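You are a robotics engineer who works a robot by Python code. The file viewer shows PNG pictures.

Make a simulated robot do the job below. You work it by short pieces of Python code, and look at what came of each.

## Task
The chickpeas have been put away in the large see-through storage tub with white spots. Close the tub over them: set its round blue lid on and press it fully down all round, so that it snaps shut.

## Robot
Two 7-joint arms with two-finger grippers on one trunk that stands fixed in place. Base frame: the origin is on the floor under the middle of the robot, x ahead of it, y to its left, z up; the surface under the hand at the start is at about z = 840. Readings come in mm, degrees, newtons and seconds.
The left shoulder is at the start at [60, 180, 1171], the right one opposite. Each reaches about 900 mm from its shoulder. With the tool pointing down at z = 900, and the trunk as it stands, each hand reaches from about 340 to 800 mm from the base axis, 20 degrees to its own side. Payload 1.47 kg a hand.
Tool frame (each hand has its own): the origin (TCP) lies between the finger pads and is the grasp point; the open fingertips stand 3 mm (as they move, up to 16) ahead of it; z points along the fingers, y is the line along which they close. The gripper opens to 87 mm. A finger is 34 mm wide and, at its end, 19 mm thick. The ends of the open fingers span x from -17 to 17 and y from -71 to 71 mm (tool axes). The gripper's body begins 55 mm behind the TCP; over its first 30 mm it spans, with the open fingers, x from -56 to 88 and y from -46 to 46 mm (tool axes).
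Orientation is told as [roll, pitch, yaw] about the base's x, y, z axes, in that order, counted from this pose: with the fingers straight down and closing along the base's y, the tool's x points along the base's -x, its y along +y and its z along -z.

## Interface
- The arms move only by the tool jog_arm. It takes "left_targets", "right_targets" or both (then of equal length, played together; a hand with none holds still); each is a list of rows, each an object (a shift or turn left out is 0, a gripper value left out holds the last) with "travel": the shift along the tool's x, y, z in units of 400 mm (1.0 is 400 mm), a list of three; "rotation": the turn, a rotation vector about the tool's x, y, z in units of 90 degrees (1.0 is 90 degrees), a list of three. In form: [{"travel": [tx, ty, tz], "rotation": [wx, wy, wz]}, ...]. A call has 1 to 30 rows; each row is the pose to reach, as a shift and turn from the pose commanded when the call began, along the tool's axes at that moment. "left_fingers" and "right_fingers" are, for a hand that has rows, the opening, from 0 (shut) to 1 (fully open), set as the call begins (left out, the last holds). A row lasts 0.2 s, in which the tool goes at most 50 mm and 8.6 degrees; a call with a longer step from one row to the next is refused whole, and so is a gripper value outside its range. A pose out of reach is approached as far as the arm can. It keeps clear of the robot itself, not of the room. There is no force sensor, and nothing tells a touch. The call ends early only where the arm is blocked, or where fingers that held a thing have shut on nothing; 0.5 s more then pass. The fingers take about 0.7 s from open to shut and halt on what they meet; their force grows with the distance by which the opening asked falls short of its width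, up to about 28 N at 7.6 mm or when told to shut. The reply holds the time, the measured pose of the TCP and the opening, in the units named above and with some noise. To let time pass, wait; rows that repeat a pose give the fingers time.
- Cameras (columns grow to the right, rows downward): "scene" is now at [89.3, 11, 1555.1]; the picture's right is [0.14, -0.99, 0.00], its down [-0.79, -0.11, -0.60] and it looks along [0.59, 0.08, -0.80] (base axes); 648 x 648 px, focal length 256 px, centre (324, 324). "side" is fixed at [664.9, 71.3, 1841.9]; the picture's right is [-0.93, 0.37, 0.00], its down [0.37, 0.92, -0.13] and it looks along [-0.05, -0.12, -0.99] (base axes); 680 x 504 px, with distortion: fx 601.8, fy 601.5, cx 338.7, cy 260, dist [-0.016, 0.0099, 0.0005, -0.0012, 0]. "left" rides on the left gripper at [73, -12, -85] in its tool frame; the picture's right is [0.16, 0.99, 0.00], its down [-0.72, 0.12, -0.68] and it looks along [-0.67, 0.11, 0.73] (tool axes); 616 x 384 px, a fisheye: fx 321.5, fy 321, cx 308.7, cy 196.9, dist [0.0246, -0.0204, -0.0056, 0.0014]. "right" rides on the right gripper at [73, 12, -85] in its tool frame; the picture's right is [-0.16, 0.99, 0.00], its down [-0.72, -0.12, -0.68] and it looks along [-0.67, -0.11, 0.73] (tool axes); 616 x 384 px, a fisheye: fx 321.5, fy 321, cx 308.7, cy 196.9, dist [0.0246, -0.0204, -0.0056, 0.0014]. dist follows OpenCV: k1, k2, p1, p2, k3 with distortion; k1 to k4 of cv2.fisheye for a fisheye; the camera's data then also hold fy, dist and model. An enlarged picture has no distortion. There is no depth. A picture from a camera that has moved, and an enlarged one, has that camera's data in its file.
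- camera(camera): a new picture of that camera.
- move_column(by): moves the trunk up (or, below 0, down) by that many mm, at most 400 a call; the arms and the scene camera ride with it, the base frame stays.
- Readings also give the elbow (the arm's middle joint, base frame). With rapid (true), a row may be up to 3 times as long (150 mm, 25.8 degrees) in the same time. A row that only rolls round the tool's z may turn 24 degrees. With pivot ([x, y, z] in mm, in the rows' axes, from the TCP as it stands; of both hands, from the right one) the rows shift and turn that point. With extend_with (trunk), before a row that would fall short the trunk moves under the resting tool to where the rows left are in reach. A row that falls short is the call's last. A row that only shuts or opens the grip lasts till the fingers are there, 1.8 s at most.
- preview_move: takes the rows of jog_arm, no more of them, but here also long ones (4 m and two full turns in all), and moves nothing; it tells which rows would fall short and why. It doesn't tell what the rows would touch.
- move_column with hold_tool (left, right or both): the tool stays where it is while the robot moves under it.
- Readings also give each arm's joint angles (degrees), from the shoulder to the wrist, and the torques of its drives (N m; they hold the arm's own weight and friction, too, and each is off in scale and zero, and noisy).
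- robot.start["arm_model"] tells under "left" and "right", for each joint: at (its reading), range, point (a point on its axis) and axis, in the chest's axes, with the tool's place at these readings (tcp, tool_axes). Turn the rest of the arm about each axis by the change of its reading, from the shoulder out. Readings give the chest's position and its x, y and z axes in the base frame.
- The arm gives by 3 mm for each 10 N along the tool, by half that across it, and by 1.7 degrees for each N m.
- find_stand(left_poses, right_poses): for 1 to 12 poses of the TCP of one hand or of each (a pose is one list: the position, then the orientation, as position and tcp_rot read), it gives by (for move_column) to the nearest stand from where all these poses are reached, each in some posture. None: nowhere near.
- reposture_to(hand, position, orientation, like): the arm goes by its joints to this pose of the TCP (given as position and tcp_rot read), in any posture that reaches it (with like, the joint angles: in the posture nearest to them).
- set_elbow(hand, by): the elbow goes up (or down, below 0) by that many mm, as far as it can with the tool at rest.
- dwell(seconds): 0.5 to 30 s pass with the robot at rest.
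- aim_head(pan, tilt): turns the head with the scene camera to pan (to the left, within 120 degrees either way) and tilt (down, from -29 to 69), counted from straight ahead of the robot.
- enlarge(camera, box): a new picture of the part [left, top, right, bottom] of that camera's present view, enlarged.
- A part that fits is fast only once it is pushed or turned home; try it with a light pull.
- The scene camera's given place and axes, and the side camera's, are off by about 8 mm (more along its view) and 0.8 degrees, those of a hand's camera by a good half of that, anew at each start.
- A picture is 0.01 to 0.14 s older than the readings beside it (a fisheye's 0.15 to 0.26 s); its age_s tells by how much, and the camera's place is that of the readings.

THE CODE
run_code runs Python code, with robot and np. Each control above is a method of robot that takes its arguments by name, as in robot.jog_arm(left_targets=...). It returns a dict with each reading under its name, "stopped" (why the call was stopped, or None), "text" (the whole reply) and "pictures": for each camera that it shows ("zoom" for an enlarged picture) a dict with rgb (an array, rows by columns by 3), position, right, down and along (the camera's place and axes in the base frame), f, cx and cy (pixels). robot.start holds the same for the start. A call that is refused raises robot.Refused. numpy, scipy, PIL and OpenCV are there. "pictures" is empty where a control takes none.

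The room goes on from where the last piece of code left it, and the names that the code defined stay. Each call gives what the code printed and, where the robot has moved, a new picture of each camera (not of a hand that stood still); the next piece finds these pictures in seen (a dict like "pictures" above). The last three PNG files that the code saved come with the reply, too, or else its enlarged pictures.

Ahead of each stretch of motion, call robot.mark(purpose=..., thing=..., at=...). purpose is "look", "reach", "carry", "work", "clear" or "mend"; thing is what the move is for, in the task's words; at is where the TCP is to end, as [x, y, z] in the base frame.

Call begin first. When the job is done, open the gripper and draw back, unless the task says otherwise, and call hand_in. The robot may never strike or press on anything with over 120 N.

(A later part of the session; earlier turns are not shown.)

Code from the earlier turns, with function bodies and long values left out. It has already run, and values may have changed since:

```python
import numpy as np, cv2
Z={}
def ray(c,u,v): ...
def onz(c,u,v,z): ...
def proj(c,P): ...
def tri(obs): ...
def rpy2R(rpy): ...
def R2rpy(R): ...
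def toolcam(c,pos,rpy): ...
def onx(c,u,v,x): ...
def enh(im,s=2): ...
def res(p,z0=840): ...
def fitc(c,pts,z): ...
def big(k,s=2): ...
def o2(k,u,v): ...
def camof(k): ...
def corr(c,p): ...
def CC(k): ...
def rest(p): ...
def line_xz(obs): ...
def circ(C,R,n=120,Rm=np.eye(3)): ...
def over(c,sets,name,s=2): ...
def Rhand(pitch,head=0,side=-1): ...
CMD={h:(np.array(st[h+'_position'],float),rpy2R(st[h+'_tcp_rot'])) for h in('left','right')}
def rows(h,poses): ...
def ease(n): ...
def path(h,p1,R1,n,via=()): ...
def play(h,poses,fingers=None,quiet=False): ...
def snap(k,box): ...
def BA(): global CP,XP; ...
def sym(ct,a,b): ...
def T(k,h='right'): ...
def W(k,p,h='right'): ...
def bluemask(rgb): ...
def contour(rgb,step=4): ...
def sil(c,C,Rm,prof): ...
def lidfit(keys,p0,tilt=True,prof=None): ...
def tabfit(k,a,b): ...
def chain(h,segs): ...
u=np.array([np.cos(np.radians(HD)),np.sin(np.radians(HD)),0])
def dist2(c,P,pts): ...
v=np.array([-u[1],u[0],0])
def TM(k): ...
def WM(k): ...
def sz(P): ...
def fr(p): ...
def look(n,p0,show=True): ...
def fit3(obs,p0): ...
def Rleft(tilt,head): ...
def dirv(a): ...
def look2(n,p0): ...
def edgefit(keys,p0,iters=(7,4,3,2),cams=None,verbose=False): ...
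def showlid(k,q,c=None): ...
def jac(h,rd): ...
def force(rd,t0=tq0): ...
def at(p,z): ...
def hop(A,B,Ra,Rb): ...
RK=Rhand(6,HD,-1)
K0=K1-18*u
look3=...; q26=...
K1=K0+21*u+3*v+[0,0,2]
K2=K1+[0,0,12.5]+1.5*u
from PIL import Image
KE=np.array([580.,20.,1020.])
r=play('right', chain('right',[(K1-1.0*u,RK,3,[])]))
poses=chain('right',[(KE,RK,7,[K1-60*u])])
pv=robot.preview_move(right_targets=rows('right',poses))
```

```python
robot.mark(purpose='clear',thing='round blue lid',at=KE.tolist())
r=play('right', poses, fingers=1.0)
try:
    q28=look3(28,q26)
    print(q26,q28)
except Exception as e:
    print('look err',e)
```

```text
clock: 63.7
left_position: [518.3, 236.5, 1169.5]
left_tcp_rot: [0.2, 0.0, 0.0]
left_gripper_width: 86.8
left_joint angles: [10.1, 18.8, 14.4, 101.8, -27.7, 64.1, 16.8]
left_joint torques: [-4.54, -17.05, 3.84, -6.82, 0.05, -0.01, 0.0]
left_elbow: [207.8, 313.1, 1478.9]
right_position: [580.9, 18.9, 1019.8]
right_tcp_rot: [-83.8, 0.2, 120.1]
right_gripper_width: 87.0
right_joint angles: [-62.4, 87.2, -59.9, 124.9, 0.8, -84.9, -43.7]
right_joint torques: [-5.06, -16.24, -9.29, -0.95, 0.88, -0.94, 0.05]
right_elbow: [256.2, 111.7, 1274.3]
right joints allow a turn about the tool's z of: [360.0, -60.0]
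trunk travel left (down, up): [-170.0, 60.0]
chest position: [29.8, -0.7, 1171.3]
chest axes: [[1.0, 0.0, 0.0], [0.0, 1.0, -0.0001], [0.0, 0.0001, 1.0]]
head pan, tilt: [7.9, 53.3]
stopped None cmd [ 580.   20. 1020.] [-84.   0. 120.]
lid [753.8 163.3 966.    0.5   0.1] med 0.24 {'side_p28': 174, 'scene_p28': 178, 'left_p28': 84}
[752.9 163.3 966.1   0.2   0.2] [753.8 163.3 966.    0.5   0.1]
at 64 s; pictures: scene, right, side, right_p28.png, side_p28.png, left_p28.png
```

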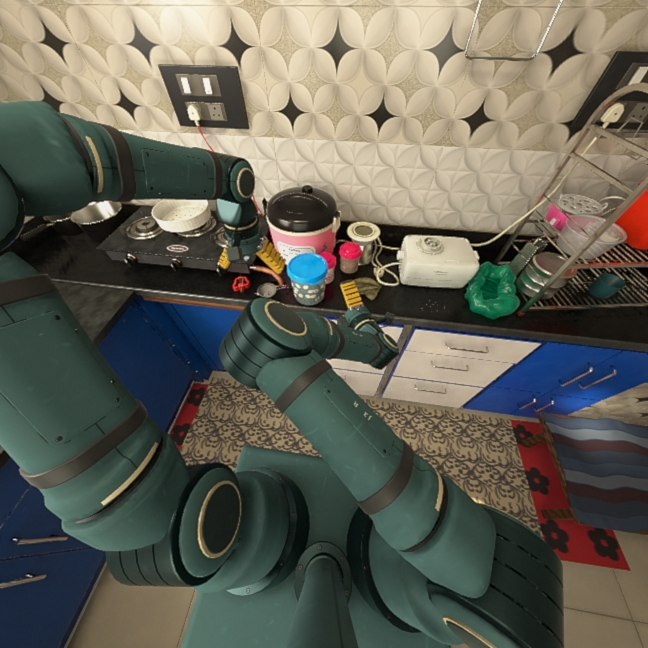

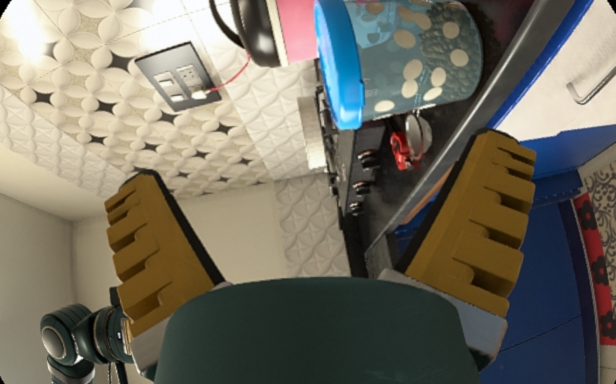

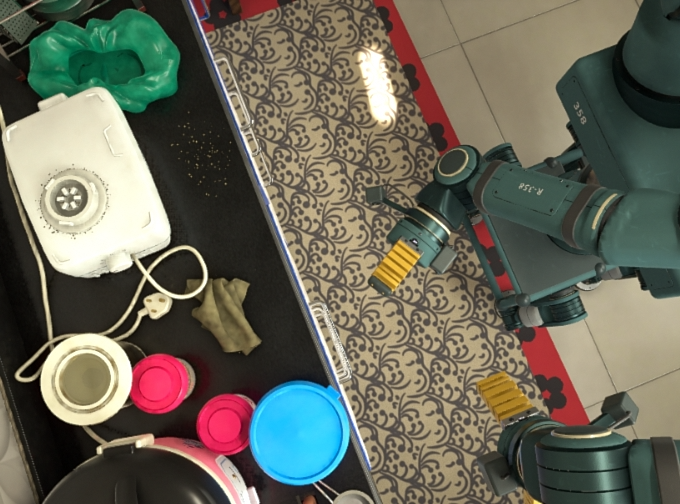

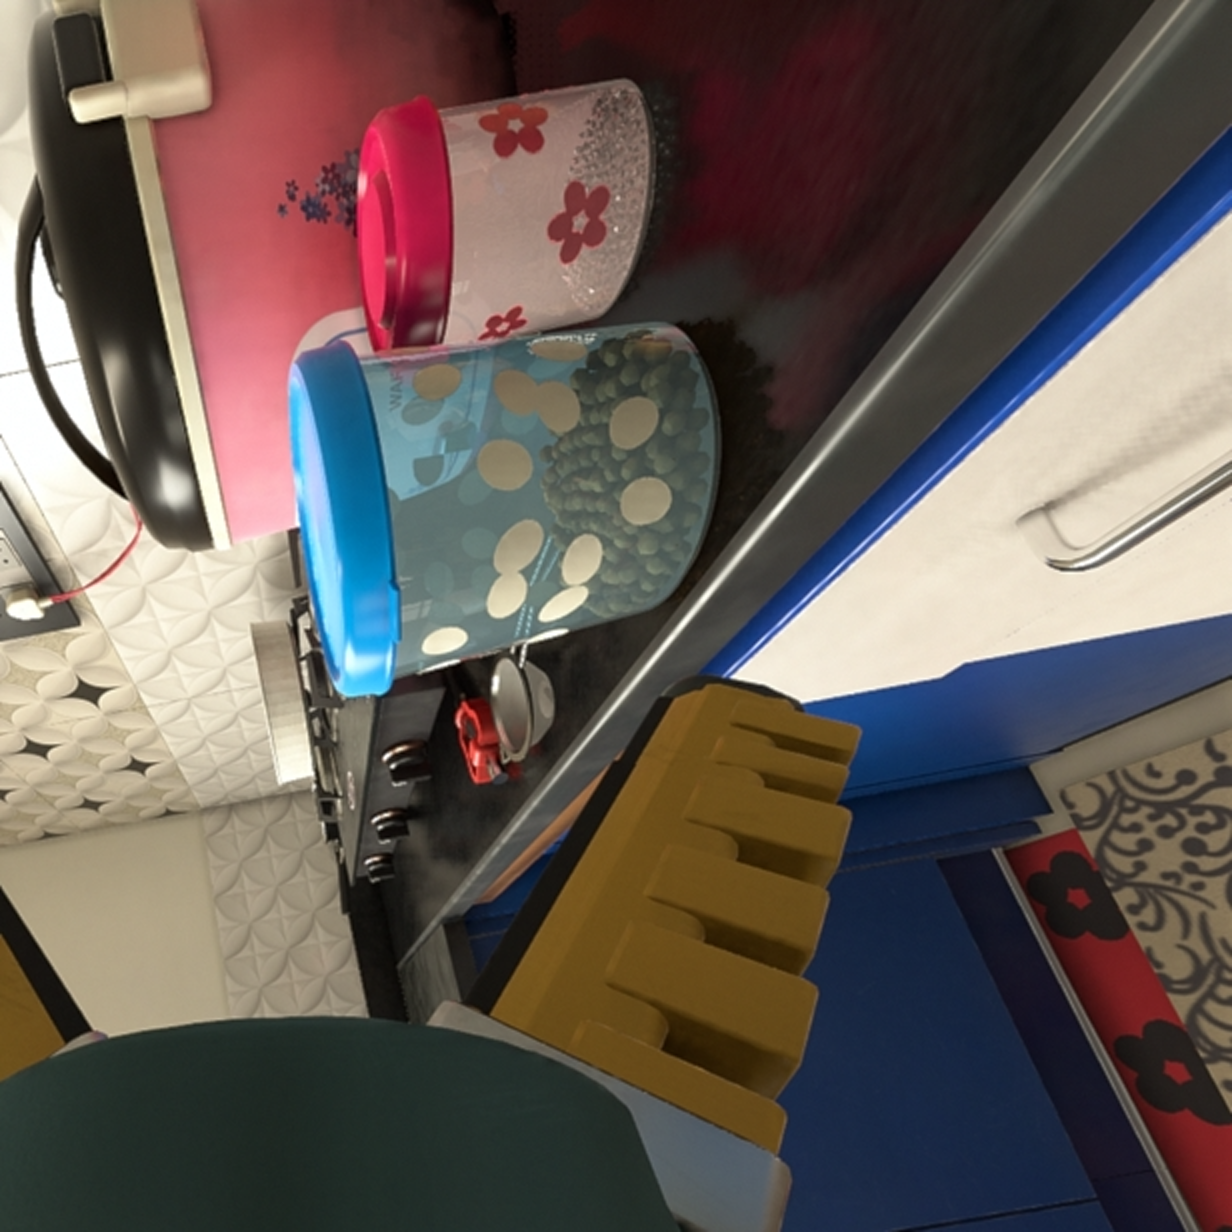

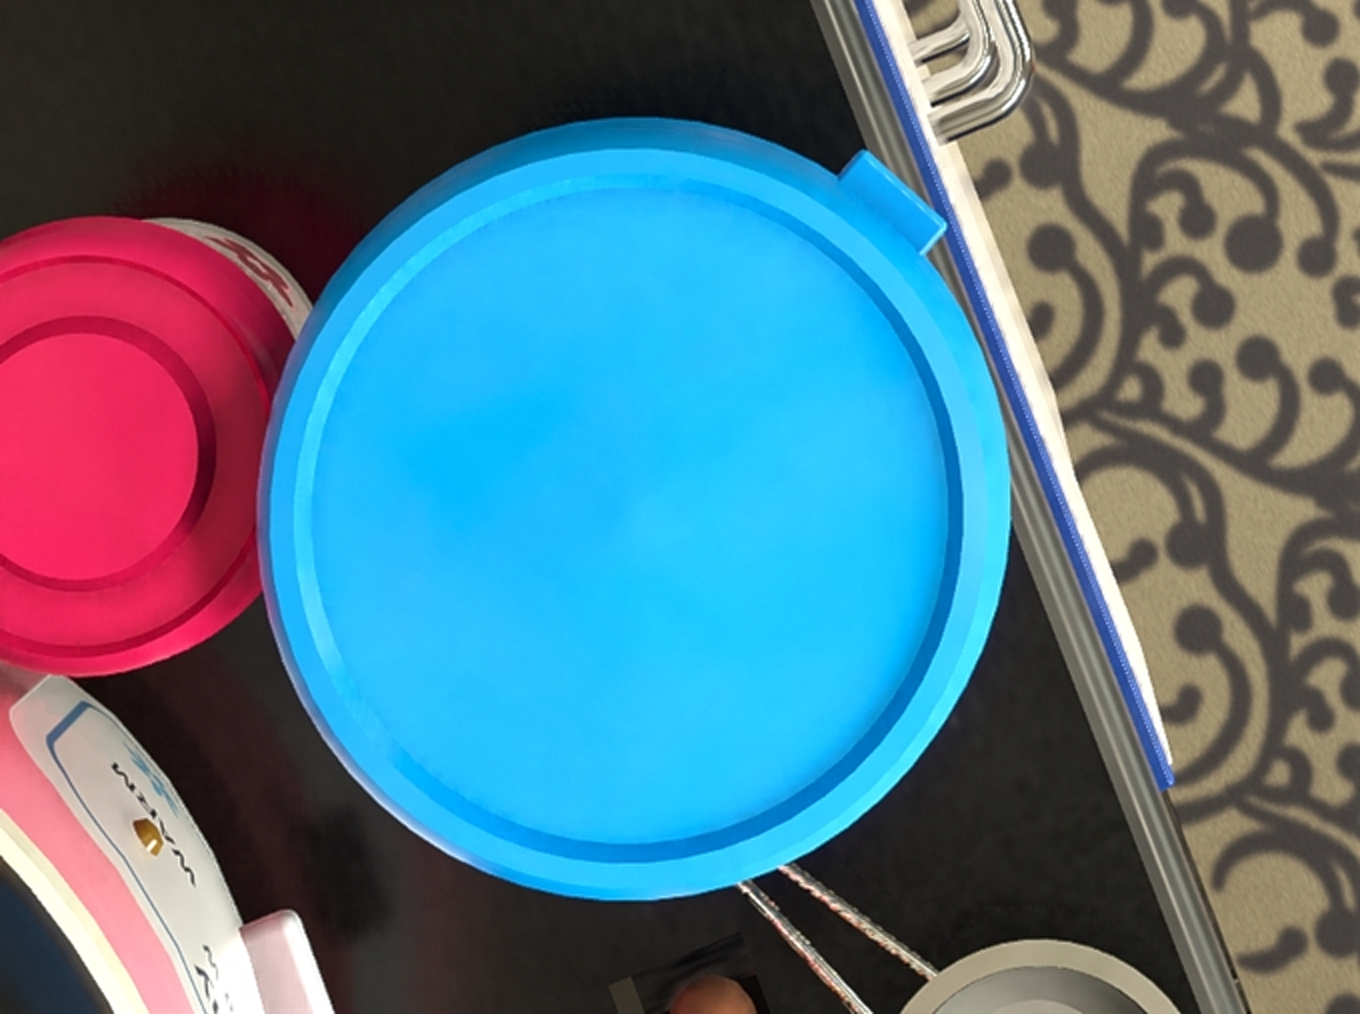

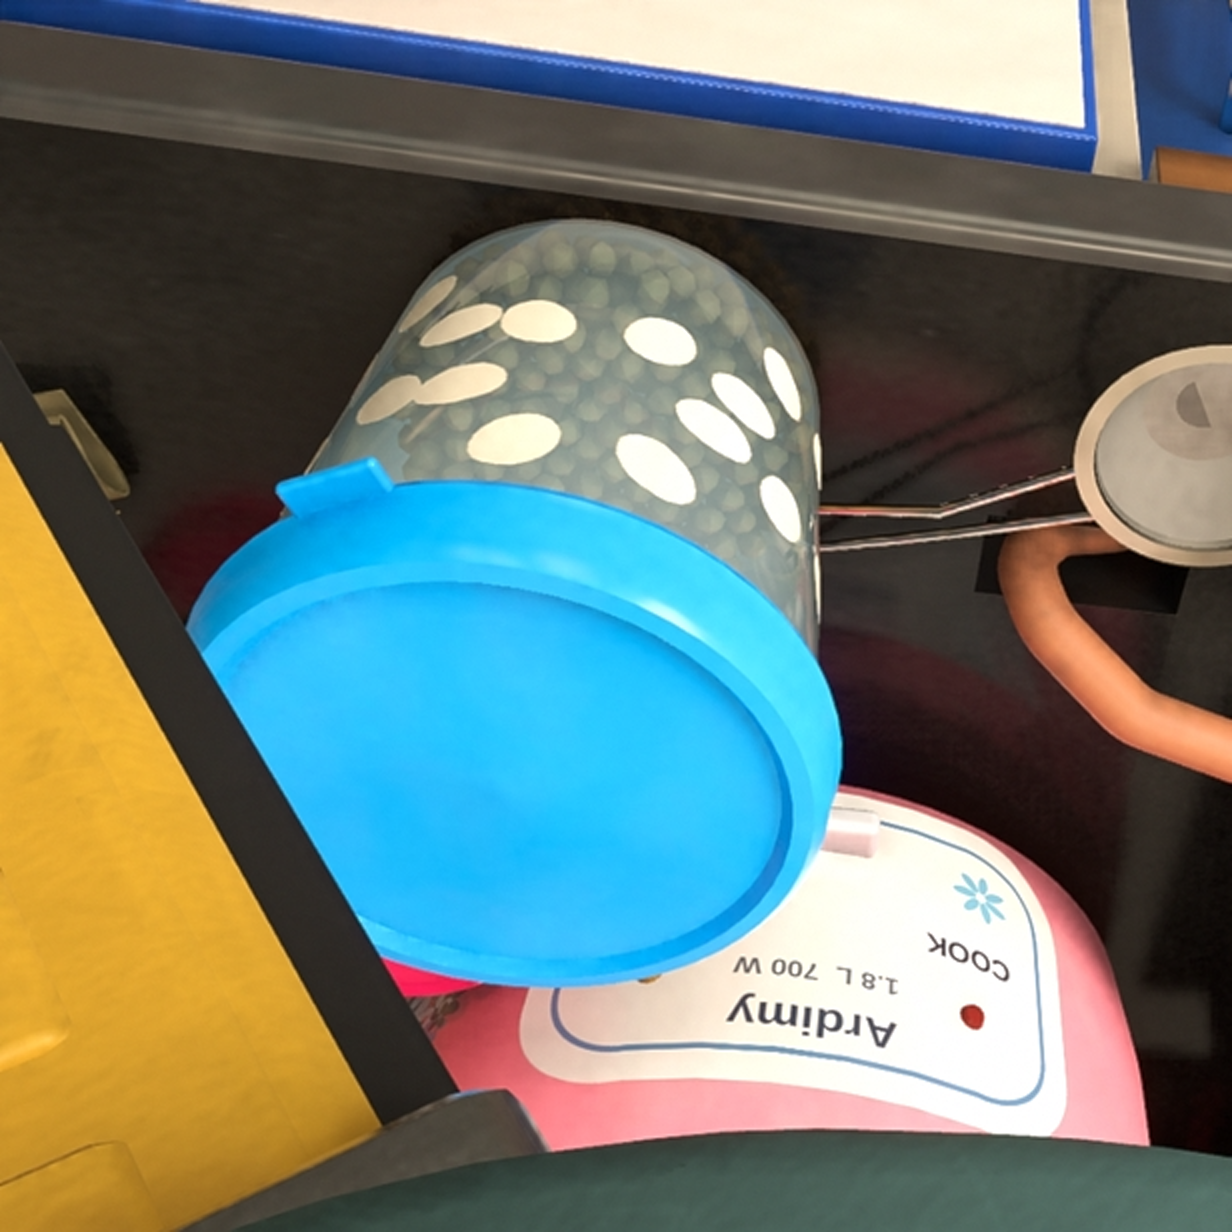

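```python
import cv2
print([k for k in Z.keys() if any(s in k for s in ('p26','p27','p28'))])
def spots(k):
    im=Z[k]['rgb'].astype(int)
    m=((im.min(2)>175)&(im[...,0]>215)).astype(np.uint8)
    m[:250]=0;m[580:]=0;m[:,:330]=0;m[:,830:]=0
    n,l,s,c=cv2.connectedComponentsWithStats(m)
    return np.array([[*c[i],s[i,4]] for i in range(1,n) if s[i,4]>700])
S={k:spots(k) for k in ('left_p26','left_p27','left_p28')}
def ray(P,uv):
    d=np.array(P['along'])+np.array(P['right'])*(uv[0]-P['cx'])/P['f']+np.array(P['down'])*(uv[1]-P['cy'])/P['f'];return d/np.linalg.norm(d)
def prj(P,X):
    d=X-np.array(P['position']);z=d@np.array(P['along']);return np.array([P['cx']+P['f']*(d@np.array(P['right']))/z,P['cy']+P['f']*(d@np.array(P['down']))/z])
from scipy.optimize import least_squares
from scipy.spatial.transform import Rotation as Rot
P=Z['left_p26'];o=np.array(P['position']);c0=np.array([752.9,163.3])
Xs=[];idx=[]
for i,s in enumerate(S['left_p26']):
    d=ray(P,s);a=d[:2]@d[:2];b=2*d[:2]@(o[:2]-c0);cc=(o[:2]-c0)@(o[:2]-c0)-66**2;D=b*b-4*a*cc
    if D>0: Xs.append(o+d*(-b-np.sqrt(D))/2/a);idx.append(i)
for k in ('left_p27','left_p28'):
    print(k)
    for X,i in zip(Xs,idx):
        s=S['left_p26'][i];j=np.argmin(np.linalg.norm(S[k][:,:2]-s[:2],axis=1))
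        piv=np.array([*(c0+60*u[:2]),840.]);ax=np.cross([0,0,1],u)
        Xt=piv+Rot.from_rotvec(ax*np.radians(1.5)).apply(X-piv)
        print(X,'seen',S[k][j,:2]-s[:2],'if tipped 1.5',prj(P,Xt)-prj(P,X),'if slid 2mm',prj(P,X+2*u)-prj(P,X))
    g=lambda kk,b:cv2.cvtColor(Z[kk]['rgb'],cv2.COLOR_RGB2GRAY)[b[1]:b[3],b[0]:b[2]].astype(np.float32)
    for nm,b in (('background cooker',(720,900,1100,1100)),('background strainer',(1000,320,1230,620))):
        print(nm,cv2.phaseCorrelate(g('left_p26',b),g(k,b)))
Image.fromarray(np.hstack([Z[k]['rgb'][180:1020,180:880] for k in ('left_p26','left_p27','left_p28')])).save('/tmp/cmp.png')
```

```text
['right_p26', 'side_p26', 'left_p26', 'scene_p26', 'right_p27', 'side_p27', 'left_p27', 'scene_p27', 'right_p28', 'side_p28', 'left_p28', 'scene_p28']
left_p27
background cooker ((0.5, 0.5), 0.0)
Traceback (most recent call last):
  File "code62", line 30, in <module>
    print(nm,cv2.phaseCorrelate(g('left_p26',b),g(k,b)))
             ~~~~~~~~~~~~~~~~~~^^^^^^^^^^^^^^^^^^^^^^^^
cv2.error: OpenCV(4.12.0) /io/opencv/modules/core/src/matrix.cpp:806: error: (-215:Assertion failed) 0 <= roi.x && 0 <= roi.width && roi.x + roi.width <= m.cols && 0 <= roi.y && 0 <= roi.height && roi.y + roi.height <= m.rows in function 'Mat'
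at 64 s; pictures: none, as the robot has not moved
```

```python
print({k:Z[k]['rgb'].shape for k in ('left_p26','left_p27','left_p28')})
ZZ={}
for k in ('left_p26','left_p27','left_p28'):
    P=dict(Z[k]);sc=1232/P['rgb'].shape[1]
    P['rgb']=cv2.resize(np.asarray(P['rgb'],np.uint8),None,fx=sc,fy=sc,interpolation=cv2.INTER_CUBIC);P['f']=P['f']*sc;P['cx']=P['cx']*sc;P['cy']=P['cy']*sc;ZZ[k]=P
def spots(k):
    im=ZZ[k]['rgb'].astype(int)
    m=((im.min(2)>175)&(im[...,0]>215)).astype(np.uint8)
    m[:250]=0;m[580:]=0;m[:,:330]=0;m[:,830:]=0
    n,l,s,c=cv2.connectedComponentsWithStats(m)
    return np.array([[*c[i],s[i,4]] for i in range(1,n) if s[i,4]>700])
S={k:spots(k) for k in ZZ}
P=ZZ['left_p26'];o=np.array(P['position'])
Xs=[];idx=[]
for i,s in enumerate(S['left_p26']):
    d=ray(P,s);a=d[:2]@d[:2];b=2*d[:2]@(o[:2]-c0);cc=(o[:2]-c0)@(o[:2]-c0)-66**2;D=b*b-4*a*cc
    if D>0: Xs.append(o+d*(-b-np.sqrt(D))/2/a);idx.append(i)
for k in ('left_p27','left_p28'):
    print(k)
    for X,i in zip(Xs,idx):
        s=S['left_p26'][i];j=np.argmin(np.linalg.norm(S[k][:,:2]-s[:2],axis=1))
        piv=np.array([*(c0+60*u[:2]),840.]);ax=np.cross([0,0,1],u)
        Xt=piv+Rot.from_rotvec(ax*np.radians(1.5)).apply(X-piv)
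        print(X,'seen',S[k][j,:2]-s[:2],'tipped1.5',prj(P,Xt)-prj(P,X),'slid2',prj(P,X+2*u)-prj(P,X))
    g=lambda kk,b:cv2.cvtColor(ZZ[kk]['rgb'],cv2.COLOR_RGB2GRAY)[b[1]:b[3],b[0]:b[2]].astype(np.float32)
    for nm,b in (('background cooker',(720,900,1100,1100)),('background strainer',(1000,320,1230,620))):
        print(nm,cv2.phaseCorrelate(g('left_p26',b),g(k,b)))
Image.fromarray(np.hstack([ZZ[k]['rgb'][180:1020,180:880] for k in ZZ])).save('/tmp/cmp.png')
```

```text
{'left_p26': (616, 616, 3), 'left_p27': (616, 616, 3), 'left_p28': (616, 616, 3)}
left_p27
[687.8 152.7 904.3] seen [-2.4  8.1] tipped1.5 [ 1.4 14.3] slid2 [4.8 7.2]
[688.8 179.1 904.4] seen [-1.9  7.1] tipped1.5 [ 2.  13.3] slid2 [4.4 7.1]
[702.4 205.8 895. ] seen [-2.   3.7] tipped1.5 [ 1.9 10.3] slid2 [3.8 6.7]
[690.3 142.3 925.8] seen [-0.6 10.4] tipped1.5 [ 2.6 17.3] slid2 [5.2 7.3]
[697.1 198.6 912.4] seen [-1.4  6.5] tipped1.5 [ 2.8 12.9] slid2 [4.1 6.9]
[694.4 193.8 926.5] seen [-0.9  8.3] tipped1.5 [ 3.6 14.9] slid2 [4.3 7. ]
[687.3 156.  947.2] seen [-0.6 12.8] tipped1.5 [ 4.4 19.9] slid2 [5.3 7.4]
[690.4 184.5 947.3] seen [-0.3 11.3] tipped1.5 [ 4.8 18.3] slid2 [4.7 7.2]
[706.  209.8 936.1] seen [-0.5  7.4] tipped1.5 [ 4.3 14.3] slid2 [4.1 6.7]
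background cooker ((-1.1952978127403355, 0.6125146090470821), 1.1093914799888929)
background strainer ((-1.4923791738330152, 0.6931939323120844), 0.8064141616821289)
left_p28
[687.8 152.7 904.3] seen [-3.5  4.6] tipped1.5 [ 1.4 14.3] slid2 [4.8 7.2]
[688.8 179.1 904.4] seen [-3.4  3.8] tipped1.5 [ 2.  13.3] slid2 [4.4 7.1]
[702.4 205.8 895. ] seen [-2.9  2.9] tipped1.5 [ 1.9 10.3] slid2 [3.8 6.7]
[690.3 142.3 925.8] seen [-3.5  4.6] tipped1.5 [ 2.6 17.3] slid2 [5.2 7.3]
[697.1 198.6 912.4] seen [-3.2  3.2] tipped1.5 [ 2.8 12.9] slid2 [4.1 6.9]
[694.4 193.8 926.5] seen [-3.5  3.3] tipped1.5 [ 3.6 14.9] slid2 [4.3 7. ]
[687.3 156.  947.2] seen [-3.9  4.5] tipped1.5 [ 4.4 19.9] slid2 [5.3 7.4]
[690.4 184.5 947.3] seen [-3.8  3.7] tipped1.5 [ 4.8 18.3] slid2 [4.7 7.2]
[706.  209.8 936.1] seen [-3.1  2.8] tipped1.5 [ 4.3 14.3] slid2 [4.1 6.7]
background cooker ((-1.2909866493870368, 1.2852149272867166), 1.2931371043622493)
background strainer ((-1.315567366840284, 1.293593579301728), 0.9304526298311021)
at 64 s; pictures: none, as the robot has not moved
```

Request:
hand_in()

```text
Handed in.
```

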